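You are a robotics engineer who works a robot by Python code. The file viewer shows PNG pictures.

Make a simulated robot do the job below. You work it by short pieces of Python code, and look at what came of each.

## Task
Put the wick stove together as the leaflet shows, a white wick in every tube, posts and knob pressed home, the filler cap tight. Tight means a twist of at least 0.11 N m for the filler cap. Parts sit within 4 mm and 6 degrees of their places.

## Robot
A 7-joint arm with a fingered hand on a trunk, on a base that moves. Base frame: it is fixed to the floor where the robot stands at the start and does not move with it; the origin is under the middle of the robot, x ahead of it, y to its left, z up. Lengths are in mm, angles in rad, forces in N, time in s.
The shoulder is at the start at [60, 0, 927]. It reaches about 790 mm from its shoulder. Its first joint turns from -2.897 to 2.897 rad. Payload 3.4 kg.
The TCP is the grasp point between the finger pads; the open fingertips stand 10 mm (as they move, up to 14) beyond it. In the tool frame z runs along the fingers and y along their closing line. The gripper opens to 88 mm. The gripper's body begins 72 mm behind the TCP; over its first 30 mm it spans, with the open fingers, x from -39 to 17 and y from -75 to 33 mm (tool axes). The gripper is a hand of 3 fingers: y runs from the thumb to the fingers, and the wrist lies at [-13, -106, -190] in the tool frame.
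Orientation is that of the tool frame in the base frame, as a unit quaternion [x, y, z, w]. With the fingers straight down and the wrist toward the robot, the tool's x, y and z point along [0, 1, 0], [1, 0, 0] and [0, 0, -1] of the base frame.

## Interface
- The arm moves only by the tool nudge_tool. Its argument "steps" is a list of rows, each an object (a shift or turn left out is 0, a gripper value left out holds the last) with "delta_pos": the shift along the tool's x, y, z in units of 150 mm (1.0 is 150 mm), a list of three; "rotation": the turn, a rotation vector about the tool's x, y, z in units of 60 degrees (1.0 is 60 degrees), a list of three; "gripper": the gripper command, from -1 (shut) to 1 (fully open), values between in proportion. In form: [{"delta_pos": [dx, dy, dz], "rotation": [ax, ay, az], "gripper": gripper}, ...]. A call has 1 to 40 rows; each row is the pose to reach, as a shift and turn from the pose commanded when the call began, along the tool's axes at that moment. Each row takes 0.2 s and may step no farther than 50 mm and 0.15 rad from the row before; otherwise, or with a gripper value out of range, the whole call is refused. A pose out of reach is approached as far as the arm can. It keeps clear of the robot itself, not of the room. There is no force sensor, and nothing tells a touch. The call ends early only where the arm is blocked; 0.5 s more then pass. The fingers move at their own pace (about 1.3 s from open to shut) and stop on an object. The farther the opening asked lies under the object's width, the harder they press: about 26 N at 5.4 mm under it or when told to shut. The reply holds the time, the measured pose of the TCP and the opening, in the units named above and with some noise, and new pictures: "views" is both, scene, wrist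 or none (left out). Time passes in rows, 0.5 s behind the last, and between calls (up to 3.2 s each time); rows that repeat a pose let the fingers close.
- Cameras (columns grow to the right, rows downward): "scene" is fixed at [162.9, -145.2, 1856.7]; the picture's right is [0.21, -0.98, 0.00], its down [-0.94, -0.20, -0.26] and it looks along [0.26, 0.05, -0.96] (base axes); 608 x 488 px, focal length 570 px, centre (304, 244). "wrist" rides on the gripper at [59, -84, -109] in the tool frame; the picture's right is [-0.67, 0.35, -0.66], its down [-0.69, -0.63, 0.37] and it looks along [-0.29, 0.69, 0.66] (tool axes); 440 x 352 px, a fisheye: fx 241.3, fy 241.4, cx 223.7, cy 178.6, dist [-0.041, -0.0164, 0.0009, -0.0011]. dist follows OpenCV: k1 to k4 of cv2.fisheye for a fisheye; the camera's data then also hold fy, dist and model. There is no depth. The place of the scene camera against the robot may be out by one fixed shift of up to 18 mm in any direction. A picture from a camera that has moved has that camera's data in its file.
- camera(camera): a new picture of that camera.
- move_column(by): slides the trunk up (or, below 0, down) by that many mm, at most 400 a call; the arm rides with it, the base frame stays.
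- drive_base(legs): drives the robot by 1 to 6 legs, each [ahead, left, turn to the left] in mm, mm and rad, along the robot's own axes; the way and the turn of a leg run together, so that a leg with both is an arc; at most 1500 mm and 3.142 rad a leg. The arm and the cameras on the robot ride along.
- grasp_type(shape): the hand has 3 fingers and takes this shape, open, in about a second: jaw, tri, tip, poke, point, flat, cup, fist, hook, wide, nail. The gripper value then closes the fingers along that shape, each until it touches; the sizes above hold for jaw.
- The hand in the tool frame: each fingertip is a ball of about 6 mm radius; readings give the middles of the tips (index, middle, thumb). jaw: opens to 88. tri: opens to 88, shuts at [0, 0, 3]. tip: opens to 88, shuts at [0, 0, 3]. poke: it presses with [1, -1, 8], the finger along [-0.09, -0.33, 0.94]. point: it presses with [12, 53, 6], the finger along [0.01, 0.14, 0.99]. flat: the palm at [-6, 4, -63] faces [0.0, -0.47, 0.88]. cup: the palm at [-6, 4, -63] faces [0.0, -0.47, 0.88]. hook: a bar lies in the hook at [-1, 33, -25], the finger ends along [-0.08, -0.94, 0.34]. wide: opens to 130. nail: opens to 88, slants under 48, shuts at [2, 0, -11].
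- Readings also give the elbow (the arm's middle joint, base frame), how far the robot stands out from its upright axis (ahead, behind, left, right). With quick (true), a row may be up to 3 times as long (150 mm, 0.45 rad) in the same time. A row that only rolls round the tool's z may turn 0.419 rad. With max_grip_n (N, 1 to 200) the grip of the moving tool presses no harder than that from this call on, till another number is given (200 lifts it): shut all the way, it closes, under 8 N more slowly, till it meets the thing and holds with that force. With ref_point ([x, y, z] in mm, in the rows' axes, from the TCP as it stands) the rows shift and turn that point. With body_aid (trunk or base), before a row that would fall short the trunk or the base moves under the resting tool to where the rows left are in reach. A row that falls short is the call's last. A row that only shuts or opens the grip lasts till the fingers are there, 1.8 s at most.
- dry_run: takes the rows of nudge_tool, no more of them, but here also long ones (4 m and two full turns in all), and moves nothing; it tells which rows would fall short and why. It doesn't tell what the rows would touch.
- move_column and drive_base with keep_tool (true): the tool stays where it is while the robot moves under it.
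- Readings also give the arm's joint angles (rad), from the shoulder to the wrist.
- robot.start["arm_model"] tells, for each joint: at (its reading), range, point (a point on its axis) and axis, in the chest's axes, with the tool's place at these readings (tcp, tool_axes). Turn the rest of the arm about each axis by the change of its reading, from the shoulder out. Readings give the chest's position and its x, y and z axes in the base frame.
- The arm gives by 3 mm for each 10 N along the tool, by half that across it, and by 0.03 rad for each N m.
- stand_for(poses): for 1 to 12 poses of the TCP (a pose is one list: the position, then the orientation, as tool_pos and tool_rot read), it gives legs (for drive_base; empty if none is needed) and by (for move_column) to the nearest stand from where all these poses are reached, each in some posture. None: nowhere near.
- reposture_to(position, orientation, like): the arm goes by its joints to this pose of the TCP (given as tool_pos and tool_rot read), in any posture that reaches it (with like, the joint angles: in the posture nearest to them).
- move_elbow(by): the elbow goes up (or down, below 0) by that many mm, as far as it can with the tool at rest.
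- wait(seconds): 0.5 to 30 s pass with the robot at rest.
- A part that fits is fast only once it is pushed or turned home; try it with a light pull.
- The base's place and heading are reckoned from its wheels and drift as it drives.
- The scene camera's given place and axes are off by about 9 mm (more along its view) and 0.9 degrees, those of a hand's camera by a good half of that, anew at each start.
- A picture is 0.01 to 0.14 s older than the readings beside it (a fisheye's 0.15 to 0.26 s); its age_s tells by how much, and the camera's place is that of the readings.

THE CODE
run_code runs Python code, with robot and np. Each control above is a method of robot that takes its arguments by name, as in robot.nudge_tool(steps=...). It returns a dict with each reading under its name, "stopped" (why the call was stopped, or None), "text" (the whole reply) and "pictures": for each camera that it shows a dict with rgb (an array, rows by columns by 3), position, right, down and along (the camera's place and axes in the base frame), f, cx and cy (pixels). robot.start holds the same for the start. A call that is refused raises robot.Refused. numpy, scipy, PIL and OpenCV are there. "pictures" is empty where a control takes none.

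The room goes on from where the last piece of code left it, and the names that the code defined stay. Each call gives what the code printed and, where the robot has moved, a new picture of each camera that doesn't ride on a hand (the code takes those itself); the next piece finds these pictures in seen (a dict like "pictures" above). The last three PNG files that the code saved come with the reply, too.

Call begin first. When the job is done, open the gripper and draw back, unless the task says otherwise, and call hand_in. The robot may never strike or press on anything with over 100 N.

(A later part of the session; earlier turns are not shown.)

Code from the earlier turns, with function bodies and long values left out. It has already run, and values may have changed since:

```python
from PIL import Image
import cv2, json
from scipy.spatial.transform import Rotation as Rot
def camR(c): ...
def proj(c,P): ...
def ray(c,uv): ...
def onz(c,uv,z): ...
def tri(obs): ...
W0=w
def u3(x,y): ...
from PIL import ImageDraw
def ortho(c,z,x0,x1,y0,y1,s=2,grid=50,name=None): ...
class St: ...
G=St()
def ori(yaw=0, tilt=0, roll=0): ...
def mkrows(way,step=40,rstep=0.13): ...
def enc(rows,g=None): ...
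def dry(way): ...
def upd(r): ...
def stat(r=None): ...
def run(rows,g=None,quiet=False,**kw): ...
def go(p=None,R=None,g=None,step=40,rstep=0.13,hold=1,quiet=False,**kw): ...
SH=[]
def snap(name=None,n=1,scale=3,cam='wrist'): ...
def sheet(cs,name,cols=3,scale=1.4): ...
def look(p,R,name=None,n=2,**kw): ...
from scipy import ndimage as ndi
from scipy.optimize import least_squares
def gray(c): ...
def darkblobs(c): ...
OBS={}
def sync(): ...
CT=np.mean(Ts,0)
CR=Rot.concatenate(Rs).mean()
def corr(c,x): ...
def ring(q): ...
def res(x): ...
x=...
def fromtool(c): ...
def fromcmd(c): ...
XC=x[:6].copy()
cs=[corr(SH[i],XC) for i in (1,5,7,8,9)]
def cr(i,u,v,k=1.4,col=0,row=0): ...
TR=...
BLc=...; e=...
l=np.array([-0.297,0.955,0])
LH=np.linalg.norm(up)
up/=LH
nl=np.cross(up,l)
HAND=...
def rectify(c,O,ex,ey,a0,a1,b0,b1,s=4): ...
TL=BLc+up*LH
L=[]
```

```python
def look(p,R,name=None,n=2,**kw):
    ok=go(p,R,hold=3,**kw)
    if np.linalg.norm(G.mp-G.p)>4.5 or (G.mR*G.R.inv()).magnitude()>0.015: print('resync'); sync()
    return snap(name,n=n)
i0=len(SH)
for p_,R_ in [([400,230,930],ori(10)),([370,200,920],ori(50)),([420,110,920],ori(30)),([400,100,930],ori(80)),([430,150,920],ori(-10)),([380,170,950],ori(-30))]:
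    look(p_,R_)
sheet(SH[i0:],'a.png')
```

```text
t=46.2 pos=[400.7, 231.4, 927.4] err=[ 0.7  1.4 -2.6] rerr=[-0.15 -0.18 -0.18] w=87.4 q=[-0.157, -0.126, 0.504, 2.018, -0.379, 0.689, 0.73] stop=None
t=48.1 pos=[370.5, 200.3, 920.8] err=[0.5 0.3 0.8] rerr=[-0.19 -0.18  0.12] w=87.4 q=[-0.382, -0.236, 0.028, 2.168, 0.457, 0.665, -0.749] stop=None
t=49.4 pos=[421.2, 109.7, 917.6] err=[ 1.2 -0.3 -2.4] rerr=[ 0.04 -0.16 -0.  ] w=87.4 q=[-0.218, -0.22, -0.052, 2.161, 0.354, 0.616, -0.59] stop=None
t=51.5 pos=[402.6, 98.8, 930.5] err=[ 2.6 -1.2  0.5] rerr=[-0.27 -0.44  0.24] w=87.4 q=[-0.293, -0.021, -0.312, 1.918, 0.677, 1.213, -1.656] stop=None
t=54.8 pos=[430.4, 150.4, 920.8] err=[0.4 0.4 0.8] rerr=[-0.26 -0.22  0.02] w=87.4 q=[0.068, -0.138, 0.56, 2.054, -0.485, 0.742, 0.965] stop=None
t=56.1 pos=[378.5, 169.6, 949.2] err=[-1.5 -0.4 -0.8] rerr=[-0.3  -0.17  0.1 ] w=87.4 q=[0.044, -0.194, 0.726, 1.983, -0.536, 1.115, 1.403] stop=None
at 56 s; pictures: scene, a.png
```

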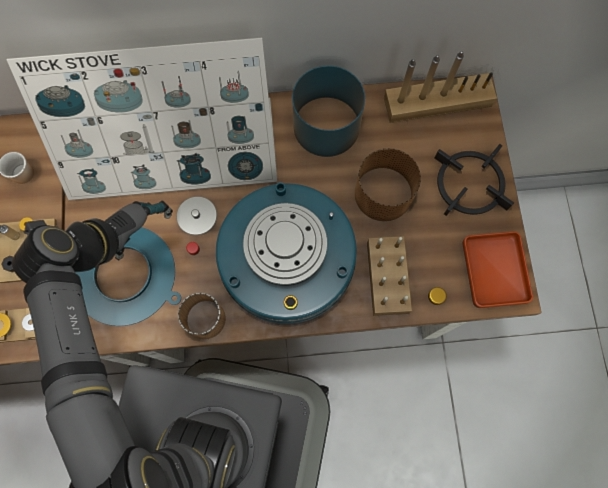

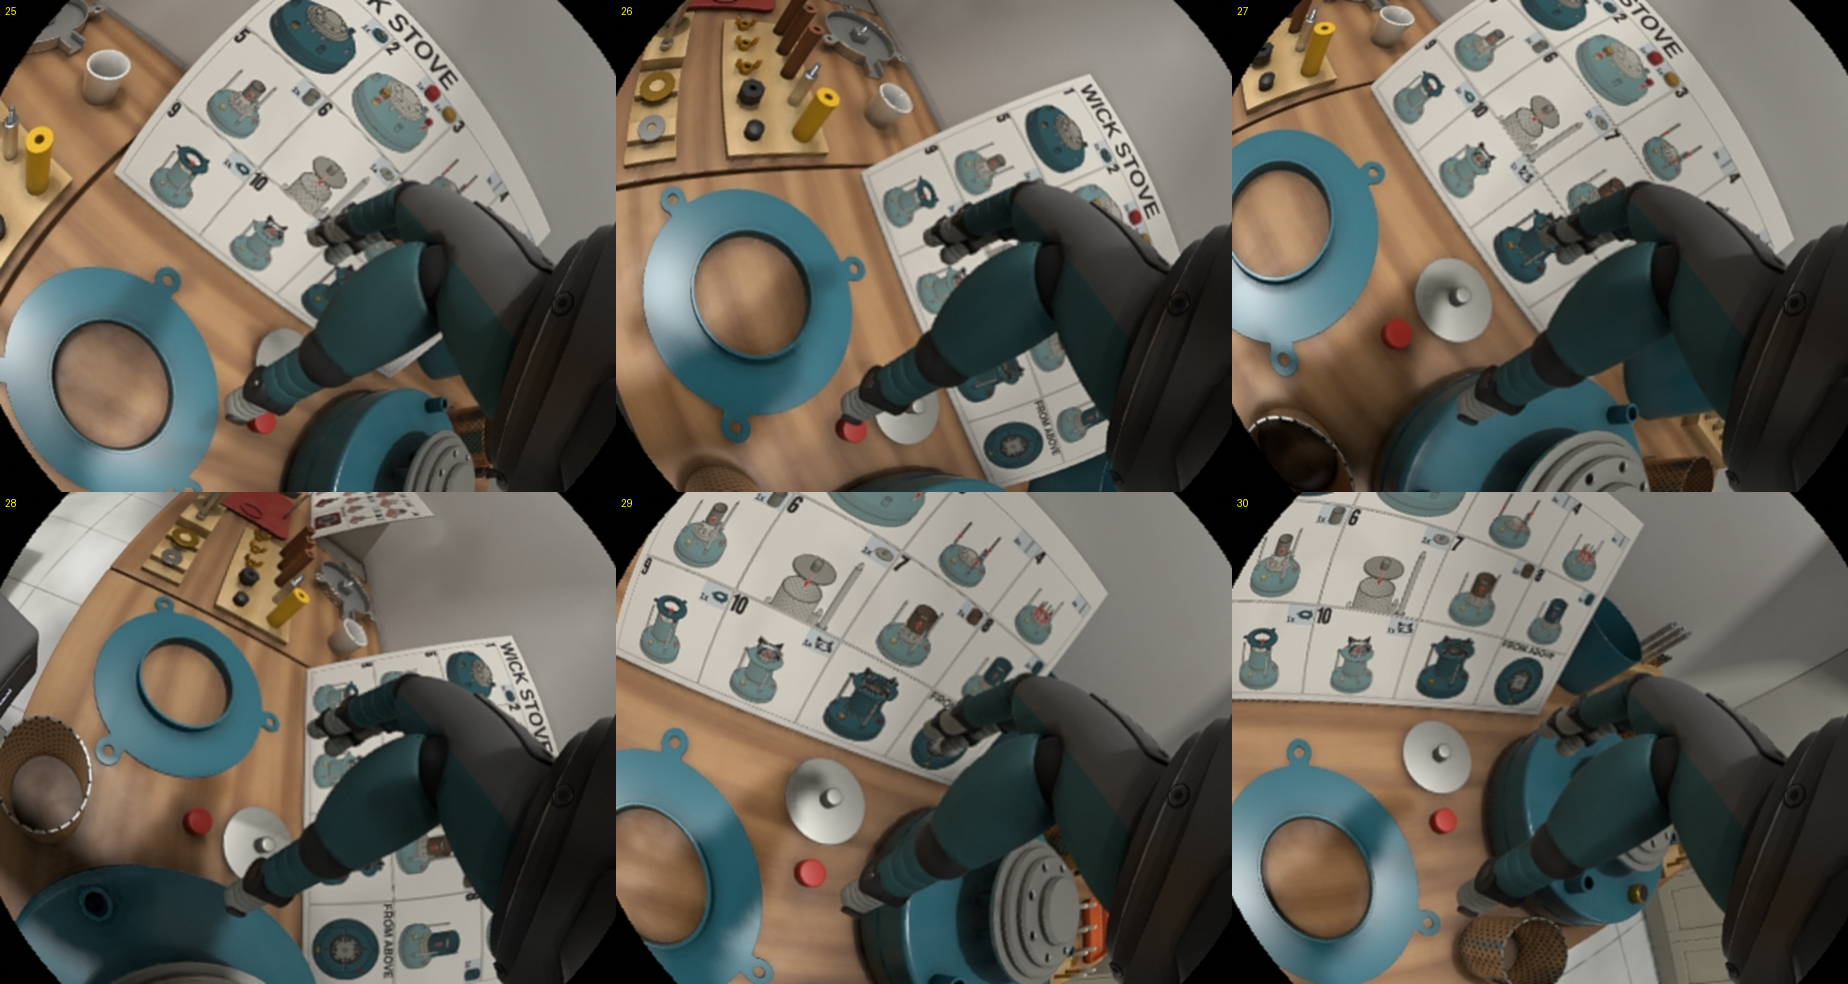

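```python
ALL={c['id']:c for c in [W0]+SH}
ids=[0,1,2,3,4,5,6,7,8,9,10,11,21]+list(range(22,31))
st=np.array([gray(ALL[i]) for i in ids]); sd=st.std(0)
poly=np.array([(654,490),(690,465),(750,432),(830,400),(880,380),(960,395),(1030,425),(1190,565),(1260,500),(1320,470),(1320,1056),(1050,1056),(1045,900),(940,720),(760,820),(690,840),(620,895),(560,895),(520,918),(478,900),(478,860),(545,780),(570,778),(630,740),(670,700),(700,640),(740,585),(700,572),(685,545),(655,530)])/3
HM=np.zeros((352,440),np.uint8); cv2.fillPoly(HM,[poly.round().astype(np.int32)],1); HM=cv2.dilate(HM,np.ones((5,5)))
yy,xx=np.mgrid[:352,:440]; VIG=(st.max(0)>15); VIG=ndi.binary_erosion(VIG,iterations=4,border_value=0)
OKM=(VIG&(HM==0))
s_=2
def rect2(c,O,ex,ey,a0,a1,b0,b1,s):
    A,B=np.meshgrid(a0+(np.arange(int((a1-a0)*s))+.5)/s,b0+(np.arange(int((b1-b0)*s))+.5)/s)
    P=O+A.ravel()[:,None]*ex+B.ravel()[:,None]*ey; uv=proj(c,P).astype(np.float32); u,v=uv[:,0].reshape(A.shape),uv[:,1].reshape(A.shape)
    return cv2.remap(gray(c).astype(np.float32),u,v,cv2.INTER_CUBIC),cv2.remap(OKM.astype(np.uint8),u,v,cv2.INTER_NEAREST),P.reshape(*A.shape,3)
RI={i:rect2(corr(ALL[i],XC),TL,-l,-up,0,400,0,297,s_) for i in ids}
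feat=[]; h=18; sr=14
taken=np.zeros(RI[0][0].shape,bool)
for ref in [22,23,24,29,25,27]:
    g,m,P=RI[ref]; me=cv2.erode(m,np.ones((2*h+5,2*h+5)),borderValue=0)&(~taken).astype(np.uint8); me[:h+sr+1]=0; me[-h-sr-1:]=0; me[:,:h+sr+1]=0; me[:,-h-sr-1:]=0
    pts=cv2.goodFeaturesToTrack(cv2.GaussianBlur(g,(0,0),2),25,0.05,40,mask=me,blockSize=15)
    if pts is None: continue
    for u,v in pts[:,0].astype(int):
        taken[max(0,v-35):v+35,max(0,u-35):u+35]=True
        T=cv2.GaussianBlur(g,(0,0),1)[v-h:v+h+1,u-h:u+h+1]; ob={}
        for i in ids:
            g2,m2,P2=RI[i]; W_=g2[v-h-sr:v+h+sr+1,u-h-sr:u+h+sr+1]
            R_=cv2.matchTemplate(W_,T,cv2.TM_CCOEFF_NORMED); j,k=np.unravel_index(R_.argmax(),R_.shape)
            if R_.max()<0.88 or min(j,k)==0 or max(j,k)==2*sr: continue
            vv,uu=v+j-sr,u+k-sr
            if m2[vv-h:vv+h+1,uu-h:uu+h+1].min()==0: continue
            dj=0.5*(R_[j-1,k]-R_[j+1,k])/(R_[j-1,k]-2*R_[j,k]+R_[j+1,k]); dk=0.5*(R_[j,k-1]-R_[j,k+1])/(R_[j,k-1]-2*R_[j,k]+R_[j,k+1])
            ob[i]=proj(corr(ALL[i],XC),TL-l*(uu+dk+.5)/s_-up*(vv+dj+.5)/s_)[0]
        if len(ob)>=4: feat.append((P[v,u].copy(),ob))
print(len(feat),sum(len(f[1]) for f in feat))
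for i in (11,21):
    b=darkblobs(ALL[i]); uv=proj(corr(ALL[i],XC),ring(x[6:])); d=np.linalg.norm(uv[:,None]-b[None,:,:2],axis=2); OBS[i]={k:b[d[k].argmin(),:2] for k in range(8) if d[k].min()<3}
for k in range(8): feat.append((ring(x[6:])[k],{i:o[k] for i,o in OBS.items() if k in o and i in ids}))
from scipy.sparse import lil_matrix
def shift(c,d):
    e=dict(c); e['position']=c['position']+d[:3]; R2=Rot.from_rotvec(d[3:6]).as_matrix()@camR(c); e['right'],e['down'],e['along']=R2.T; return e
def base_cam(c):
    # blend of camera reading and tool reading
    t=fromtool(c); e=dict(c); e['position']=0.55*c['position']+0.45*t['position']; return e
def BA(free_intr):
    nI=len(ids); nF=len(feat); per={i:[(j,f[1][i]) for j,f in enumerate(feat) if i in f[1]] for i in ids}
    BC={i:base_cam(ALL[i]) for i in ids}
    def res(z):
        r=[]; P=z[9+6*nI:].reshape(-1,3)
        for n,i in enumerate(ids):
            d=z[9+6*n:15+6*n]; r+=list(d[:3]/0.55)+list(d[3:]/np.radians(0.06))
            if per[i]:
                uv=proj(corr(shift(BC[i],d),z[:9]),P[[j for j,_ in per[i]]]); r+=list(((uv-np.array([v for _,v in per[i]]))/0.2).ravel())
        return np.r_[r,z[:3]/4,z[3:6]/np.radians(0.5),z[6:9]/(np.array([0.01,2,2]) if free_intr else 1e-5)]
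    z0=np.r_[XC,0,0,0,np.zeros(6*nI),np.array([f[0] for f in feat]).ravel()]
    s=least_squares(res,z0,loss='soft_l1',f_scale=1.5,x_scale='jac',max_nfev=15)
    cov=np.linalg.inv(s.jac.T@s.jac); sg=np.sqrt(np.diag(cov))
    print('cost',s.cost,len(s.fun),'T',s.x[:3],sg[:3],'R',np.degrees(s.x[3:6]),np.degrees(sg[3:6]),'intr',s.x[6]*100,s.x[7:9],sg[6]*100,sg[7:9])
    print(s.x[9+6*nI:].reshape(-1,3)[-8:].mean(0),sg[-3:]); return s
s1=BA(False); s2=BA(True)
```

```text
97 916
cost 1201.5657727725843 2169 T [ 5.23 -0.88 -3.96] [1.01 0.66 1.07] R [-0.45  0.67  0.05] [0.08 0.06 0.07] intr -0.00021113353961494782 [0. 0.] 0.0010147534349818144 [0. 0.]
[432.06 -55.65 885.81] [0.56 0.47 1.44]
cost 1399.4582147202113 2169 T [ 5.21 -0.89 -3.62] [1.01 0.67 1.09] R [-0.46  0.68  0.06] [0.1  0.1  0.07] intr -0.20873941464563064 [0.03 0.07] 0.11913071077105618 [0.37 0.41]
[432.14 -55.82 885.59] [0.55 0.46 1.45]
at 56 s; pictures: none, as the robot has not moved
```

```python
def BA2(z0):
    nI=len(ids); per={i:[(j,f[1][i]) for j,f in enumerate(feat) if i in f[1]] for i in ids}
    BC={i:base_cam(ALL[i]) for i in ids}
    def res(z):
        r=[]; P=z[9+6*nI:].reshape(-1,3)
        for n,i in enumerate(ids):
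            if per[i]:
                d=z[9+6*n:15+6*n]; uv=proj(corr(shift(BC[i],d),z[:9]),P[[j for j,_ in per[i]]]); r+=list(((uv-np.array([v for _,v in per[i]]))/0.2).ravel())
        n0=len(r); D=z[9:9+6*nI].reshape(-1,6)
        return np.r_[r,(D/np.r_[[0.55]*3,[np.radians(0.06)]*3]).ravel(),z[:3]/4,z[3:6]/np.radians(0.5),z[6:9]/np.array([0.01,2,2])],n0
    z=z0.copy()
    for it in range(8):
        r,n0=res(z); J=np.zeros((len(r),len(z)))
        for k in range(len(z)):
            dz=np.zeros(len(z)); dz[k]=1e-5; J[:,k]=(res(z+dz)[0]-r)/1e-5
        wt=np.ones(len(r)); e=np.repeat(np.linalg.norm(r[:n0].reshape(-1,2),axis=1),2); wt[:n0]=1/(1+(e/2.5)**2)
        A=J.T@(J*wt[:,None]); z-=np.linalg.solve(A,J.T@(wt*r))
    sg=np.sqrt(np.diag(np.linalg.inv(A))); print('med px',np.median(e)*0.2,'T',z[:3],sg[:3],'R',np.degrees(z[3:6]),np.degrees(sg[3:6]),'intr',z[6]*100,z[7:9]); print(z[9+6*nI:].reshape(-1,3)[-8:].mean(0)); print(z[9:9+6*nI].reshape(-1,6)[:,:3].std(0))
    return z
zz=BA2(s1.x); XC=zz[:9].copy()
def toolcam(x=None):
    c=dict(SH[2]); c['position']=CT.copy(); c['right'],c['down'],c['along']=CR.as_matrix().T; return corr(c,XC if x is None else x)
def zoom(c,u,v,r,k=10):
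    u0,v0=int(round(u-r)),int(round(v-r)); im=Image.fromarray(c['rgb']).crop((u0,v0,u0+2*r,v0+2*r)).resize((2*r*k,2*r*k),Image.LANCZOS)
    return im,(lambda uv:(np.asarray(uv)-[u0,v0]+.5)*k-.5)
def sphere(tc,P,r):
    d=np.asarray(P,float)-tc['position']; d/=np.linalg.norm(d); a=np.cross(d,[0.3,0.2,1]); a/=np.linalg.norm(a); b=np.cross(d,a); t=np.linspace(0,2*np.pi,30)
    return np.asarray(P)+r*(np.cos(t)[:,None]*a+np.sin(t)[:,None]*b)
def dots(im,uv,col=(0,255,0),r=1):
    d=ImageDraw.Draw(im)
    for u,v in np.atleast_2d(uv): d.ellipse([u-r,v-r,u+r,v+r],fill=col)
def grip(g,n=1,quiet=False,**kw):
    ok=run([(G.p,G.R)]*n,g,quiet=True,**kw)
    if not quiet: print('w',G.w,'tips',G.last['fingertips'],'err',G.mp-G.p)
def gw(wd): return wd/44-1
def tipview(c,k=5):
    tc=toolcam(); im,f=zoom(c,215,225,85,k); im=Image.fromarray((255*(np.asarray(im)/255)**0.7).astype(np.uint8))
    for t in c['rd']['fingertips']: dots(im,f(proj(tc,sphere(tc,t,6))))
    dots(im,f(proj(tc,[0,0,0])),(255,0,0),2); return im
def tile(ims,name,cols=3):
    W_,H_=max(i.width for i in ims),max(i.height for i in ims); o=Image.new('RGB',(W_*min(cols,len(ims)),H_*((len(ims)+cols-1)//cols)))
    for n,i in enumerate(ims): o.paste(i,((n%cols)*W_,(n//cols)*H_))
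    o.save(name)
go([430,150,950],ori(10))
ims=[]
for shp in ('jaw','tri','tip'):
    r=robot.grasp_type(shape=shp); upd(r); print(shp,r['fingertips'],r['width'])
    for wd in (30,12,0):
        grip(gw(wd),n=3); ims.append(tipview(snap(n=2),4))
tile(ims,'a.png')
```

```text
med px 0.07729899794697583 T [ 6.73  0.02 -1.55] [0.72 0.48 0.75] R [-0.39  0.45  0.32] [0.07 0.06 0.05] intr -0.20258523181821958 [ 0.05 -0.27]
[432.98 -57.41 884.74]
[0.56 0.7  0.67]
t=58.0 pos=[431.6, 148.5, 950.6] err=[ 1.6 -1.5  0.6] rerr=[-0.38 -0.28 -0.02] w=87.4 q=[-0.091, -0.199, 0.288, 2.028, -0.124, 0.672, 0.286] stop=None
jaw [[4.9, 49.3, 2.3], [-9.5, 50.3, 2.3], [0.5, -50.2, 0.7]] 87.4
w 28.1 tips [[5.3, 20.2, 3.1], [-9.0, 20.2, 3.9], [0.1, -19.9, 1.8]] err [ 1.5 -1.4  0.6]
w 10.4 tips [[5.3, 12.3, 2.8], [-9.1, 11.8, 3.1], [0.2, -10.2, 1.8]] err [ 1.5 -1.4  0.6]
w 0.1 tips [[5.5, -2.4, 2.0], [-10.1, 1.2, 2.2], [-2.0, 1.4, -0.7]] err [ 1.5 -1.4  0.6]
tri [[6.6, 43.3, 4.1], [-8.0, 47.7, 4.9], [-1.3, -46.3, 1.8]] 81.5
w 27.7 tips [[7.1, 20.1, 2.5], [-7.6, 21.1, 4.4], [-0.6, -22.2, 2.7]] err [ 1.5 -1.4  0.6]
w 12.6 tips [[8.0, 11.0, 2.8], [-8.3, 12.0, 2.6], [0.1, -13.5, 2.5]] err [ 1.5 -1.4  0.6]
w 0.1 tips [[6.1, 1.0, 3.4], [-8.3, 0.1, 2.0], [-0.4, 2.1, -0.1]] err [ 1.5 -1.4  0.6]
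tip [[2.4, 44.1, 3.5], [-8.0, -3.4, -38.6], [-0.8, -46.9, 1.6]] 79.9
w 30.2 tips [[0.3, 21.1, 2.3], [-7.8, -3.8, -38.0], [-0.5, -21.6, 1.3]] err [ 1.5 -1.4  0.6]
w 12.4 tips [[1.4, 12.4, 2.3], [-7.8, -3.8, -38.0], [0.2, -13.0, 2.2]] err [ 1.5 -1.4  0.6]
w 0.0 tips [[5.9, -20.4, -8.7], [-8.1, -1.5, -44.2], [-3.4, 10.3, -5.7]] err [ 1.5 -1.4  0.6]
at 77 s; pictures: scene
```

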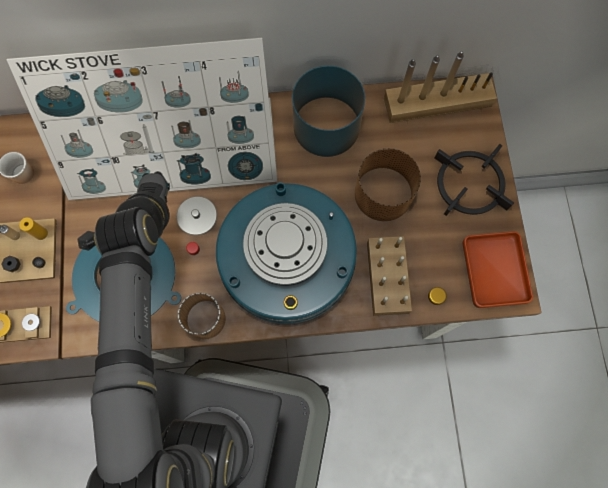

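View /workdir/runs/start0/a.png

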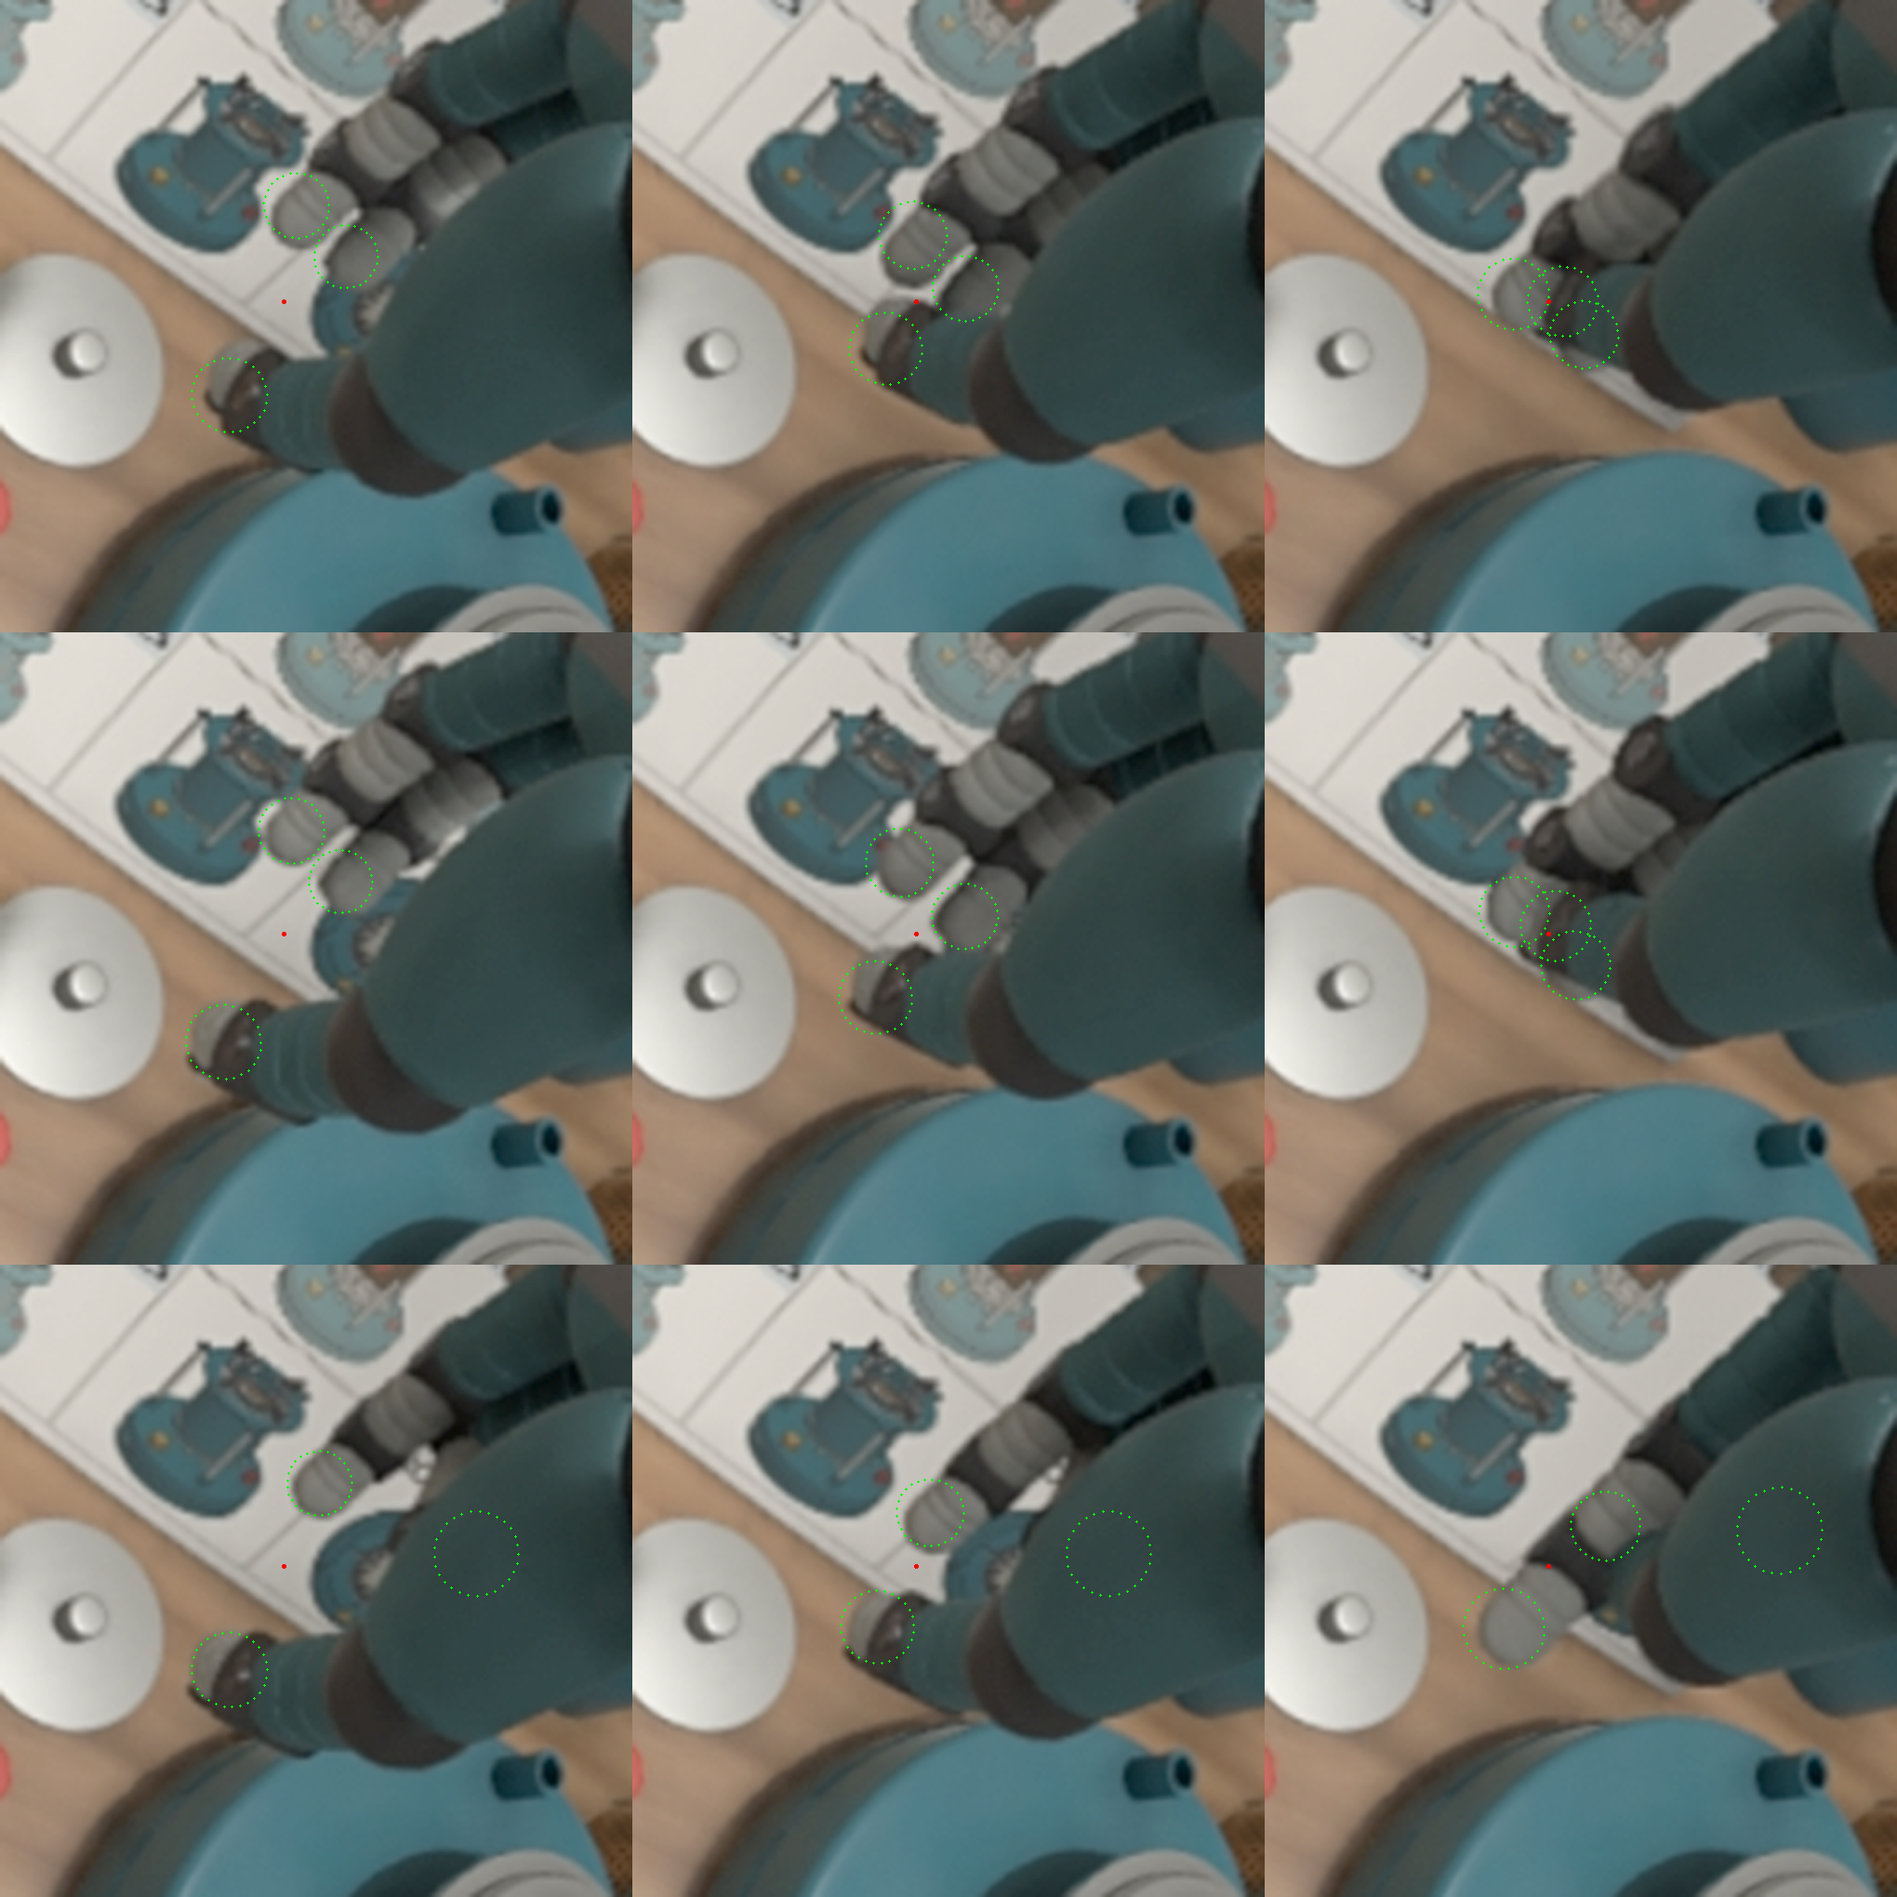

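```python
grip(1.0,n=2); upd(robot.grasp_type(shape='jaw'))
RC={i:corr(shift(base_cam(ALL[i]),zz[9+6*n:15+6*n]),XC) for n,i in enumerate(ids)}
HOLES=zz[9+6*len(ids):].reshape(-1,3)[-8:]; print(HOLES)
def circ(q,n=60,a0=0,a1=2*np.pi):
    t=np.linspace(a0,a1,n,endpoint=False); return np.c_[q[0]+q[3]*np.cos(t),q[1]+q[3]*np.sin(t),np.full(n,q[2])]
def view(c,P,rmm,px=600,circs=(),pts=(),gamma=0.75,n=40):
    # crop around 3D point P
    uv=proj(c,P)[0]; r=max(6,int(rmm*c['f']/np.linalg.norm(np.asarray(P)-c['position']))); k=max(1,int(px/(2*r)))
    im,f=zoom(c,uv[0],uv[1],r,k); im=Image.fromarray((255*(np.asarray(im)/255)**gamma).astype(np.uint8))
    cols=[(0,255,0),(255,0,255),(255,255,0),(0,255,255),(255,128,0),(255,0,0)]
    for j,q in enumerate(circs): dots(im,f(proj(c,circ(q,n))),cols[j%6],1)
    for P_ in pts: dots(im,f(proj(c,P_)),(255,0,0),2)
    ImageDraw.Draw(im).text((3,3),f"id{c.get('id')} o={int(round(uv[0]-r))},{int(round(uv[1]-r))} k={k}",fill=(255,255,0))
    return im
SC=HOLES.mean(0)
tile([view(RC[i],SC,130,900) for i in (5,9,3,29)],'a.png',2)
```

```text
w 76.6 tips [[0.5, 49.6, 1.0], [-7.7, -3.3, -40.6], [-0.5, -49.5, 1.1]] err [ 1.5 -1.4  0.6]
[[ 478.66  -61.9   885.01]
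 [ 462.29  -93.13  884.91]
 [ 428.47 -103.5   884.59]
 [ 397.19  -86.76  884.9 ]
 [ 387.07  -52.93  884.71]
 [ 403.82  -21.62  884.56]
 [ 437.66  -11.35  884.52]
 [ 468.65  -28.08  884.74]]
at 84 s; pictures: scene, a.png
```

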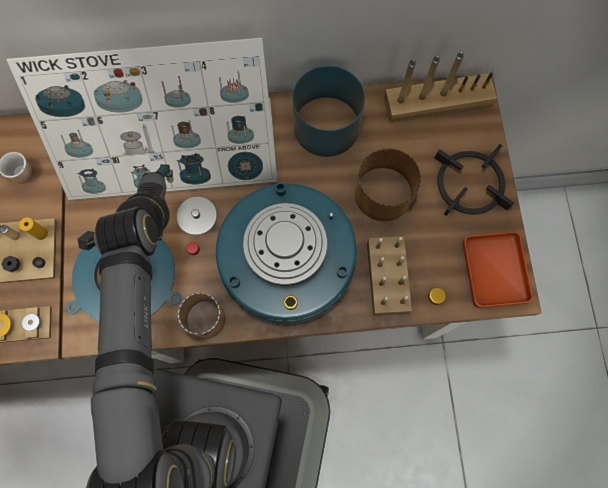

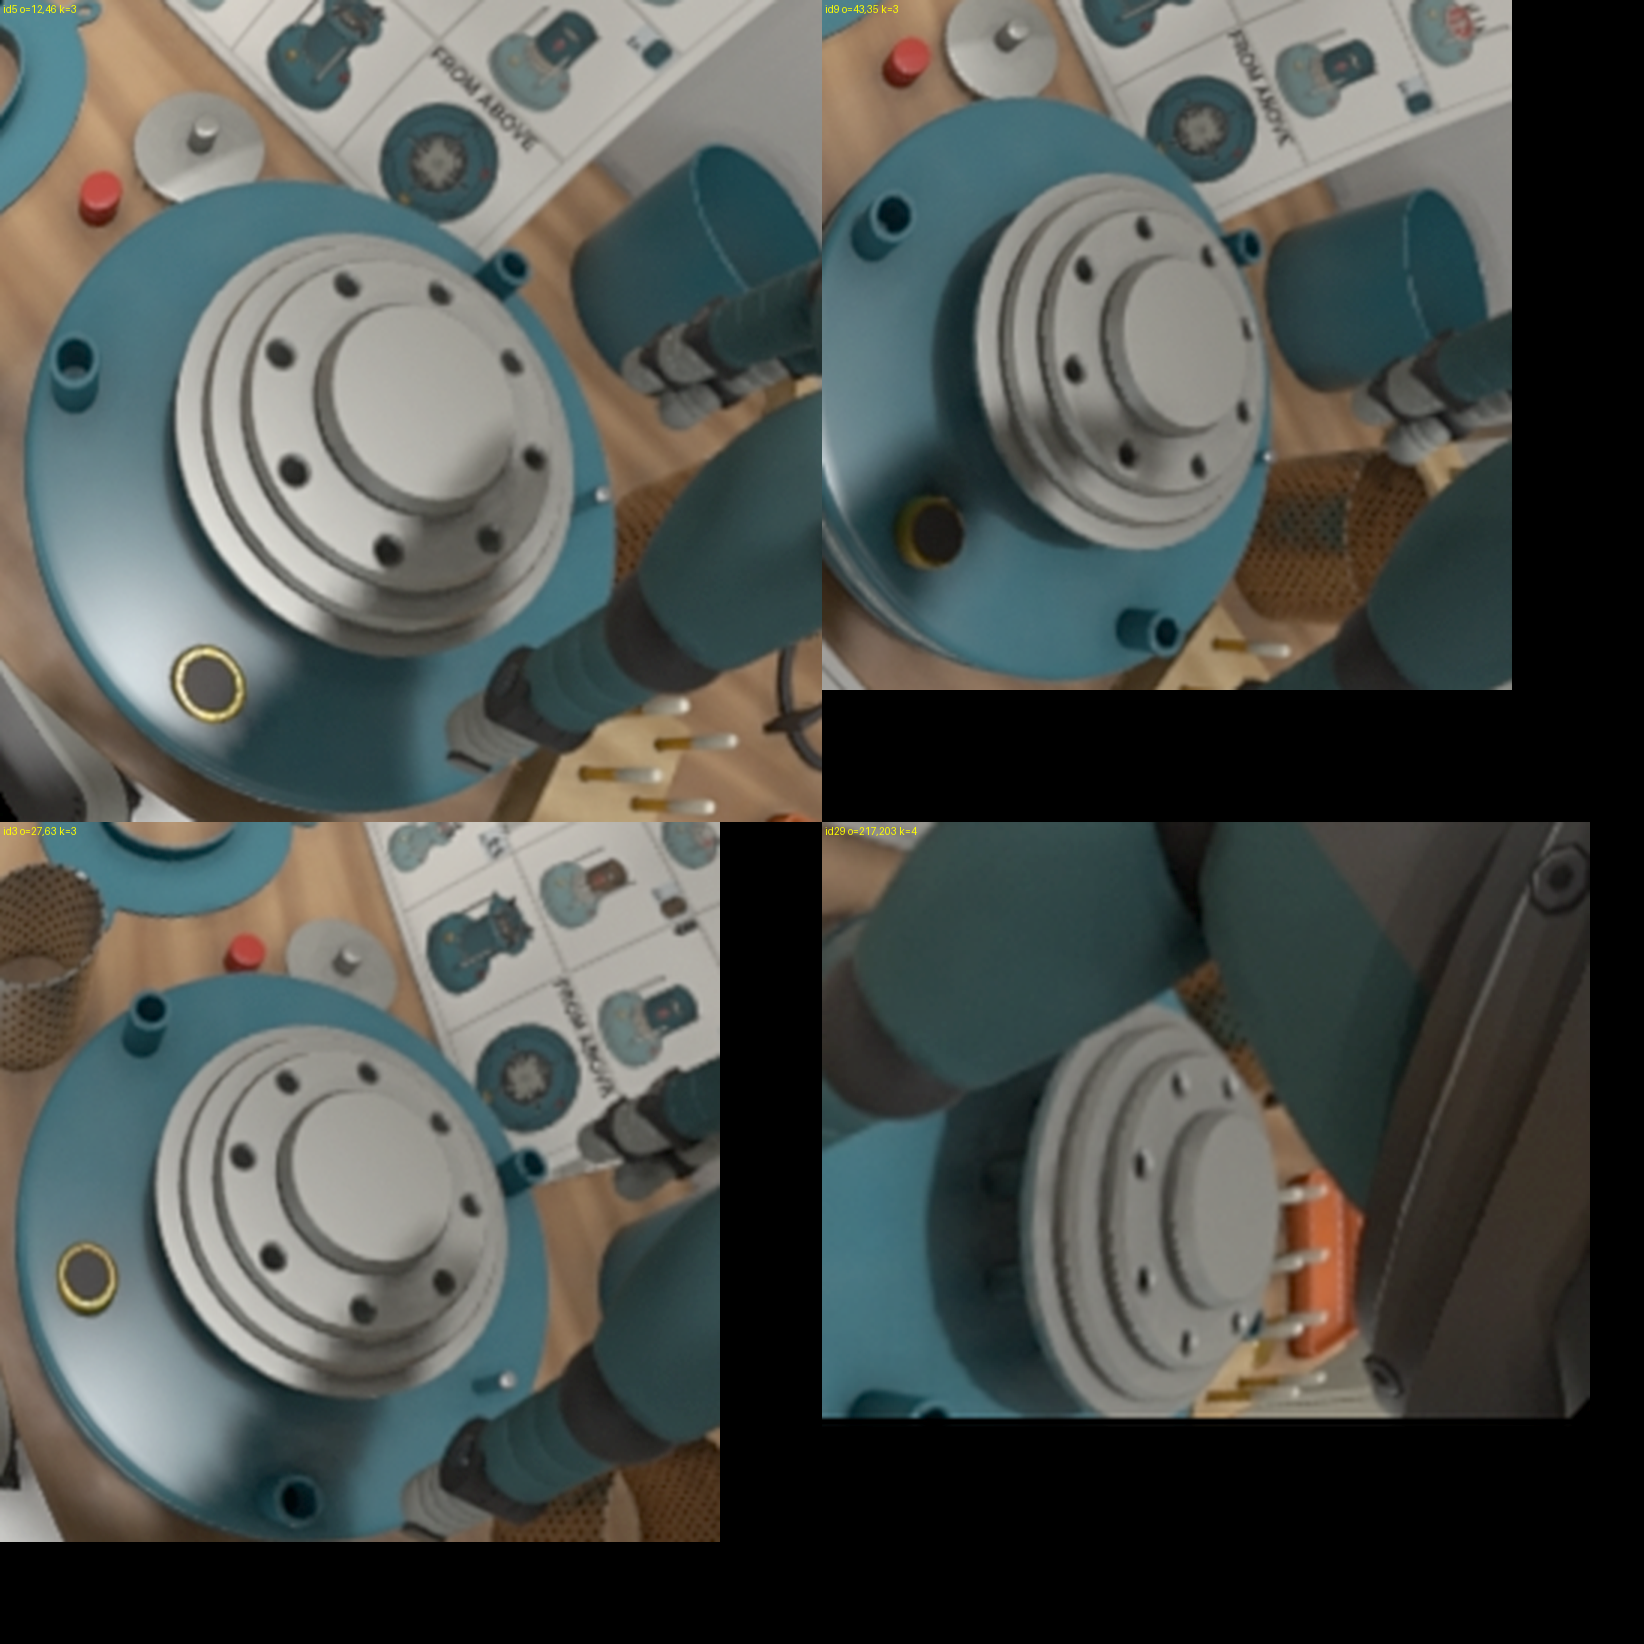

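```python
def px(o,k,u,v,ou=0,ov=0): return np.array([o[0]+(u-ou+.5)/k-.5,o[1]+(v-ov+.5)/k-.5])
A5=lambda u,v:(RC[5],px((12,46),3,u,v)); A9=lambda u,v:(RC[9],px((43,35),3,u,v,822,0)); A3=lambda u,v:(RC[3],px((27,63),3,u,v,0,822))
PT={}
for n,ob in dict(sockL=[A5(75,358),A9(892,214),A3(149,1010)],sockB=[A5(511,268),A9(1245,245),A3(530,1165)],sockR=[A9(1165,635),A3(297,1500)],fill=[A5(209,685),A9(939,534),A3(88,1275)],stem=[A5(603,494),A9(1270,457),A3(508,1381)],knob=[A5(102,190),A9(910,55),A3(247,950)],lidtop=[A5(207,127),A9(1016,32),A3(351,955)],boss=[A5(424,402),A9(1188,341),A3(371,1176)]).items():
    P,e=tri(ob); PT[n]=P; print(n,P,e,np.hypot(*(P-SC)[:2]).round(1),np.degrees(np.arctan2(P[1]-SC[1],P[0]-SC[0])).round(1))
def edges(c,P,Pn,w=2.5,mask=None,pol=0,chan=None,thr=4):
    uv=proj(c,P); tg=proj(c,Pn[0])-uv; tg/=np.linalg.norm(tg,axis=1)[:,None]; nr=np.c_[tg[:,1],-tg[:,0]]
    sgn=np.sign(((proj(c,Pn[1])-uv)*nr).sum(1)); nr*=sgn[:,None]
    s=np.arange(-w-0.75,w+0.76,0.25); U=uv[:,None]+s[None,:,None]*nr[:,None]
    img=c['rgb'].astype(np.float32) if chan is None else (c['rgb'].astype(np.float32)@np.array(chan,np.float32))[...,None]
    pr=np.stack([ndi.map_coordinates(img[...,k],[U[...,1],U[...,0]],order=3,mode='nearest') for k in range(img.shape[2])],-1)
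    g=pr[:,4:]-pr[:,:-4]; ss=s[2:-2]
    m=np.linalg.norm(g,axis=2)/np.sqrt(g.shape[2]) if pol==0 else pol*g.mean(2)
    j=m[:,1:-1].argmax(1)+1; I=np.arange(len(j)); a,b,d=m[I,j-1],m[I,j],m[I,j+1]
    ok=(b>=a)&(b>=d)&(b>thr); off=ss[j]+0.25*0.5*(a-d)/np.minimum(a-2*b+d,-1e-6)
    H_,W_=img.shape[:2]; ok&=(uv[:,0]>3)&(uv[:,0]<W_-4)&(uv[:,1]>3)&(uv[:,1]<H_-4)
    if mask is not None: ok&=mask[np.clip(uv[:,1].round().astype(int),0,H_-1),np.clip(uv[:,0].round().astype(int),0,W_-1)]
    return ok,uv+off[:,None]*nr,nr,b
def cpts(q,t): return np.c_[q[0]+q[3]*np.cos(t),q[1]+q[3]*np.sin(t),np.full(len(t),q[2])]
def fitcirc(cams,q,free=(0,1,2,3),n=48,ws=(3,2,1.5),side=None,pol=0,chan=None,thr=4,mask='ok',quiet=False,half=100):
    q=np.array(q,float); free=list(free)
    for w_ in ws:
        D=[]
        for c in cams:
            t=np.linspace(0,2*np.pi,n,endpoint=False)
            if side:
                a=np.arctan2(c['position'][1]-q[1],c['position'][0]-q[0])+(np.pi if side=='far' else 0); t=a+np.radians(np.linspace(-half,half,n))
            mk=(OKM if mask=='ok' else mask) if c.get('model')=='fisheye' and (isinstance(mask,str) or mask is not None) else None
            ok,e,nr,b=edges(c,cpts(q,t),(cpts(q,t+0.01),cpts(q+[0,0,0,0.5],t)),w_,mk,pol,chan,thr)
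            if ok.sum()>=3: D.append((c,t[ok],e[ok],nr[ok]))
        def res(z):
            qq=q.copy(); qq[free]=z; return np.concatenate([((proj(c,cpts(qq,t))-e)*nr).sum(1) for c,t,e,nr in D])
        s=least_squares(res,q[free],loss='cauchy',f_scale=0.3); q[free]=s.x
    if not quiet: print('fit',q,'n',len(s.fun),'med',np.median(abs(s.fun)).round(2))
    return q
SV=[RC[i] for i in (1,2,3,4,5,6,7,8,9,10,11,21)]
M={}
M['boss']=fitcirc(SV,[*PT['boss'],33],side='near',pol=-1,half=80)
for n in('sockL','sockB','sockR'): M[n]=fitcirc(SV,[*PT[n],6.5],ws=(2,1.5,1),pol=1,n=24)
M['fill']=fitcirc(SV,[*PT['fill'],9],ws=(2,1.5,1),pol=1,n=24,chan=[.5,.5,-1])
KV=[RC[i] for i in (1,2,3,5,7,8,9,10,27,28,29,30)]
M['knob']=fitcirc(KV,[*PT['knob'],12],side='far',chan=[1,-1,0],pol=-1,half=85,n=24)
M['lid']=fitcirc(KV,[PT['lidtop'][0],PT['lidtop'][1],782,40],ws=(5,3,2,1.5),chan=[-1,0,1],pol=-1)
ims=[view(RC[i],M[n][:3],25,450,[M[n]],n=24) for n,i in [('sockL',5),('sockB',5),('sockR',9),('fill',5),('fill',9),('knob',27),('knob',9),('knob',5)]]+[view(RC[i],M['lid'][:3],55,450,[M['lid']]) for i in (9,5,29)]+[view(RC[5],M['boss'][:3],55,450,[M['boss']])]
tile(ims,'a.png',4)
```

```text
sockL [351.2   20.13 852.01] [0.4, 0.15, 0.41] 112.7 136.5
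sockB [542.17 -23.76 849.98] [0.48, 0.39, 0.32] 114.3 17.1
sockR [ 406.47 -167.08  854.04] [0.38, 0.42] 112.8 -103.6
fill [335.04 -87.54 846.12] [0.75, 0.34, 0.53] 102.5 -162.9
stem [ 508.13 -127.75  852.92] [0.24, 0.24, 0.04] 102.9 -43.1
knob [413.74 128.12 773.11] [0.41, 0.16, 0.3] 186.5 95.9
lidtop [479.75 135.57 783.39] [0.73, 0.45, 0.24] 198.6 76.4
boss [432.1  -57.75 894.71] [0.61, 0.99, 0.72] 0.9 -158.6
fit [433.01 -57.35 895.55  31.27] n 550 med 0.11
fit [350.84  19.39 853.95   7.01] n 286 med 0.15
fit [540.52 -24.5  854.75   6.53] n 282 med 0.14
fit [ 407.53 -167.01  853.92    6.91] n 117 med 0.19
fit [334.92 -87.16 843.65   8.74] n 267 med 0.22
fit [412.55 126.44 776.57  11.38] n 288 med 0.13
fit [480.03 136.77 768.77  40.42] n 484 med 0.19
at 84 s; pictures: a.png
```

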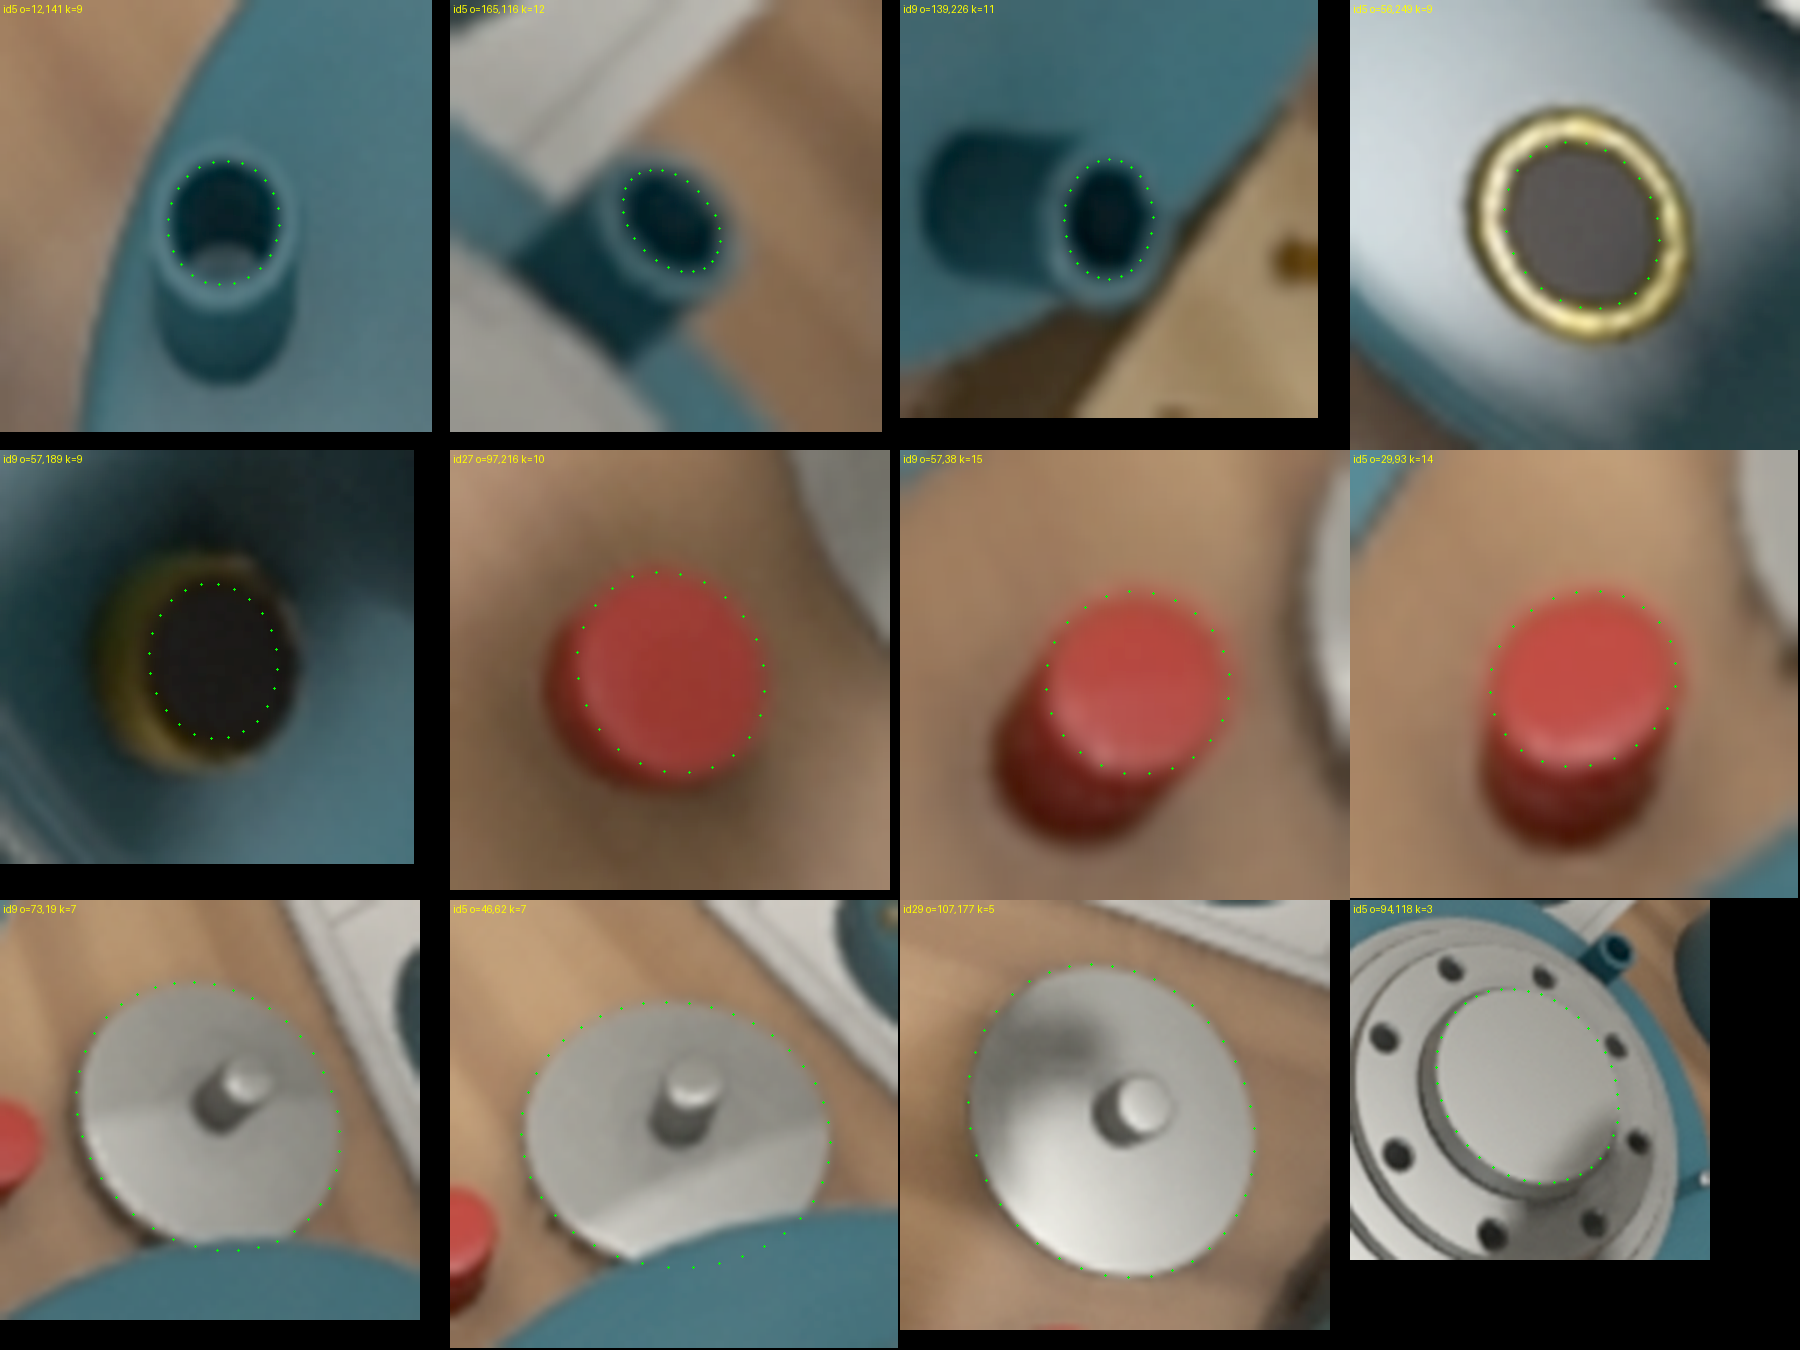

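```python
SC=np.array([432.98,-57.4,884.7])
M['knobbot']=fitcirc(KV,[412.55,126.44,757,11.4],free=(2,),side='near',pol=1,half=60,n=16)
for nm,q in [('s1',(885,56)),('s2',(880,68)),('s3',(874,78))]:
    M[nm]=fitcirc(SV,[SC[0],SC[1],*q],free=(2,3),side='near',pol=-1,half=80,ws=(3,2,1.5))
M['tank']=fitcirc(SV,[SC[0],SC[1],825,130],side='far',pol=1,chan=[1,0,-1],half=80,ws=(5,3,2,1.5))
PV=[RC[i] for i in (3,4,7,25,26,27,28,29,30)]
M['plate']=fitcirc(PV,[335,248,759,100],pol=1,chan=[1,0,-1],ws=(8,5,3,2,1.5))
ims=[view(RC[i],SC,100,900,[M[k] for k in('s1','s2','s3','tank')]) for i in(9,29)]+[view(RC[i],M['plate'][:3],140,900,[M['plate']]) for i in (26,28)]
tile(ims,'a.png',2)
```

```text
fit [412.55 126.44 760.85  11.4 ] n 184 med 0.14
fit [432.98 -57.4  885.27  53.24] n 496 med 0.13
fit [432.98 -57.4  877.1   64.22] n 465 med 0.15
fit [432.98 -57.4  869.01  74.47] n 540 med 0.13
fit [432.79 -57.65 829.25 128.7 ] n 460 med 0.16
fit [336.71 247.1  762.97  99.92] n 319 med 0.14
at 84 s; pictures: a.png
```

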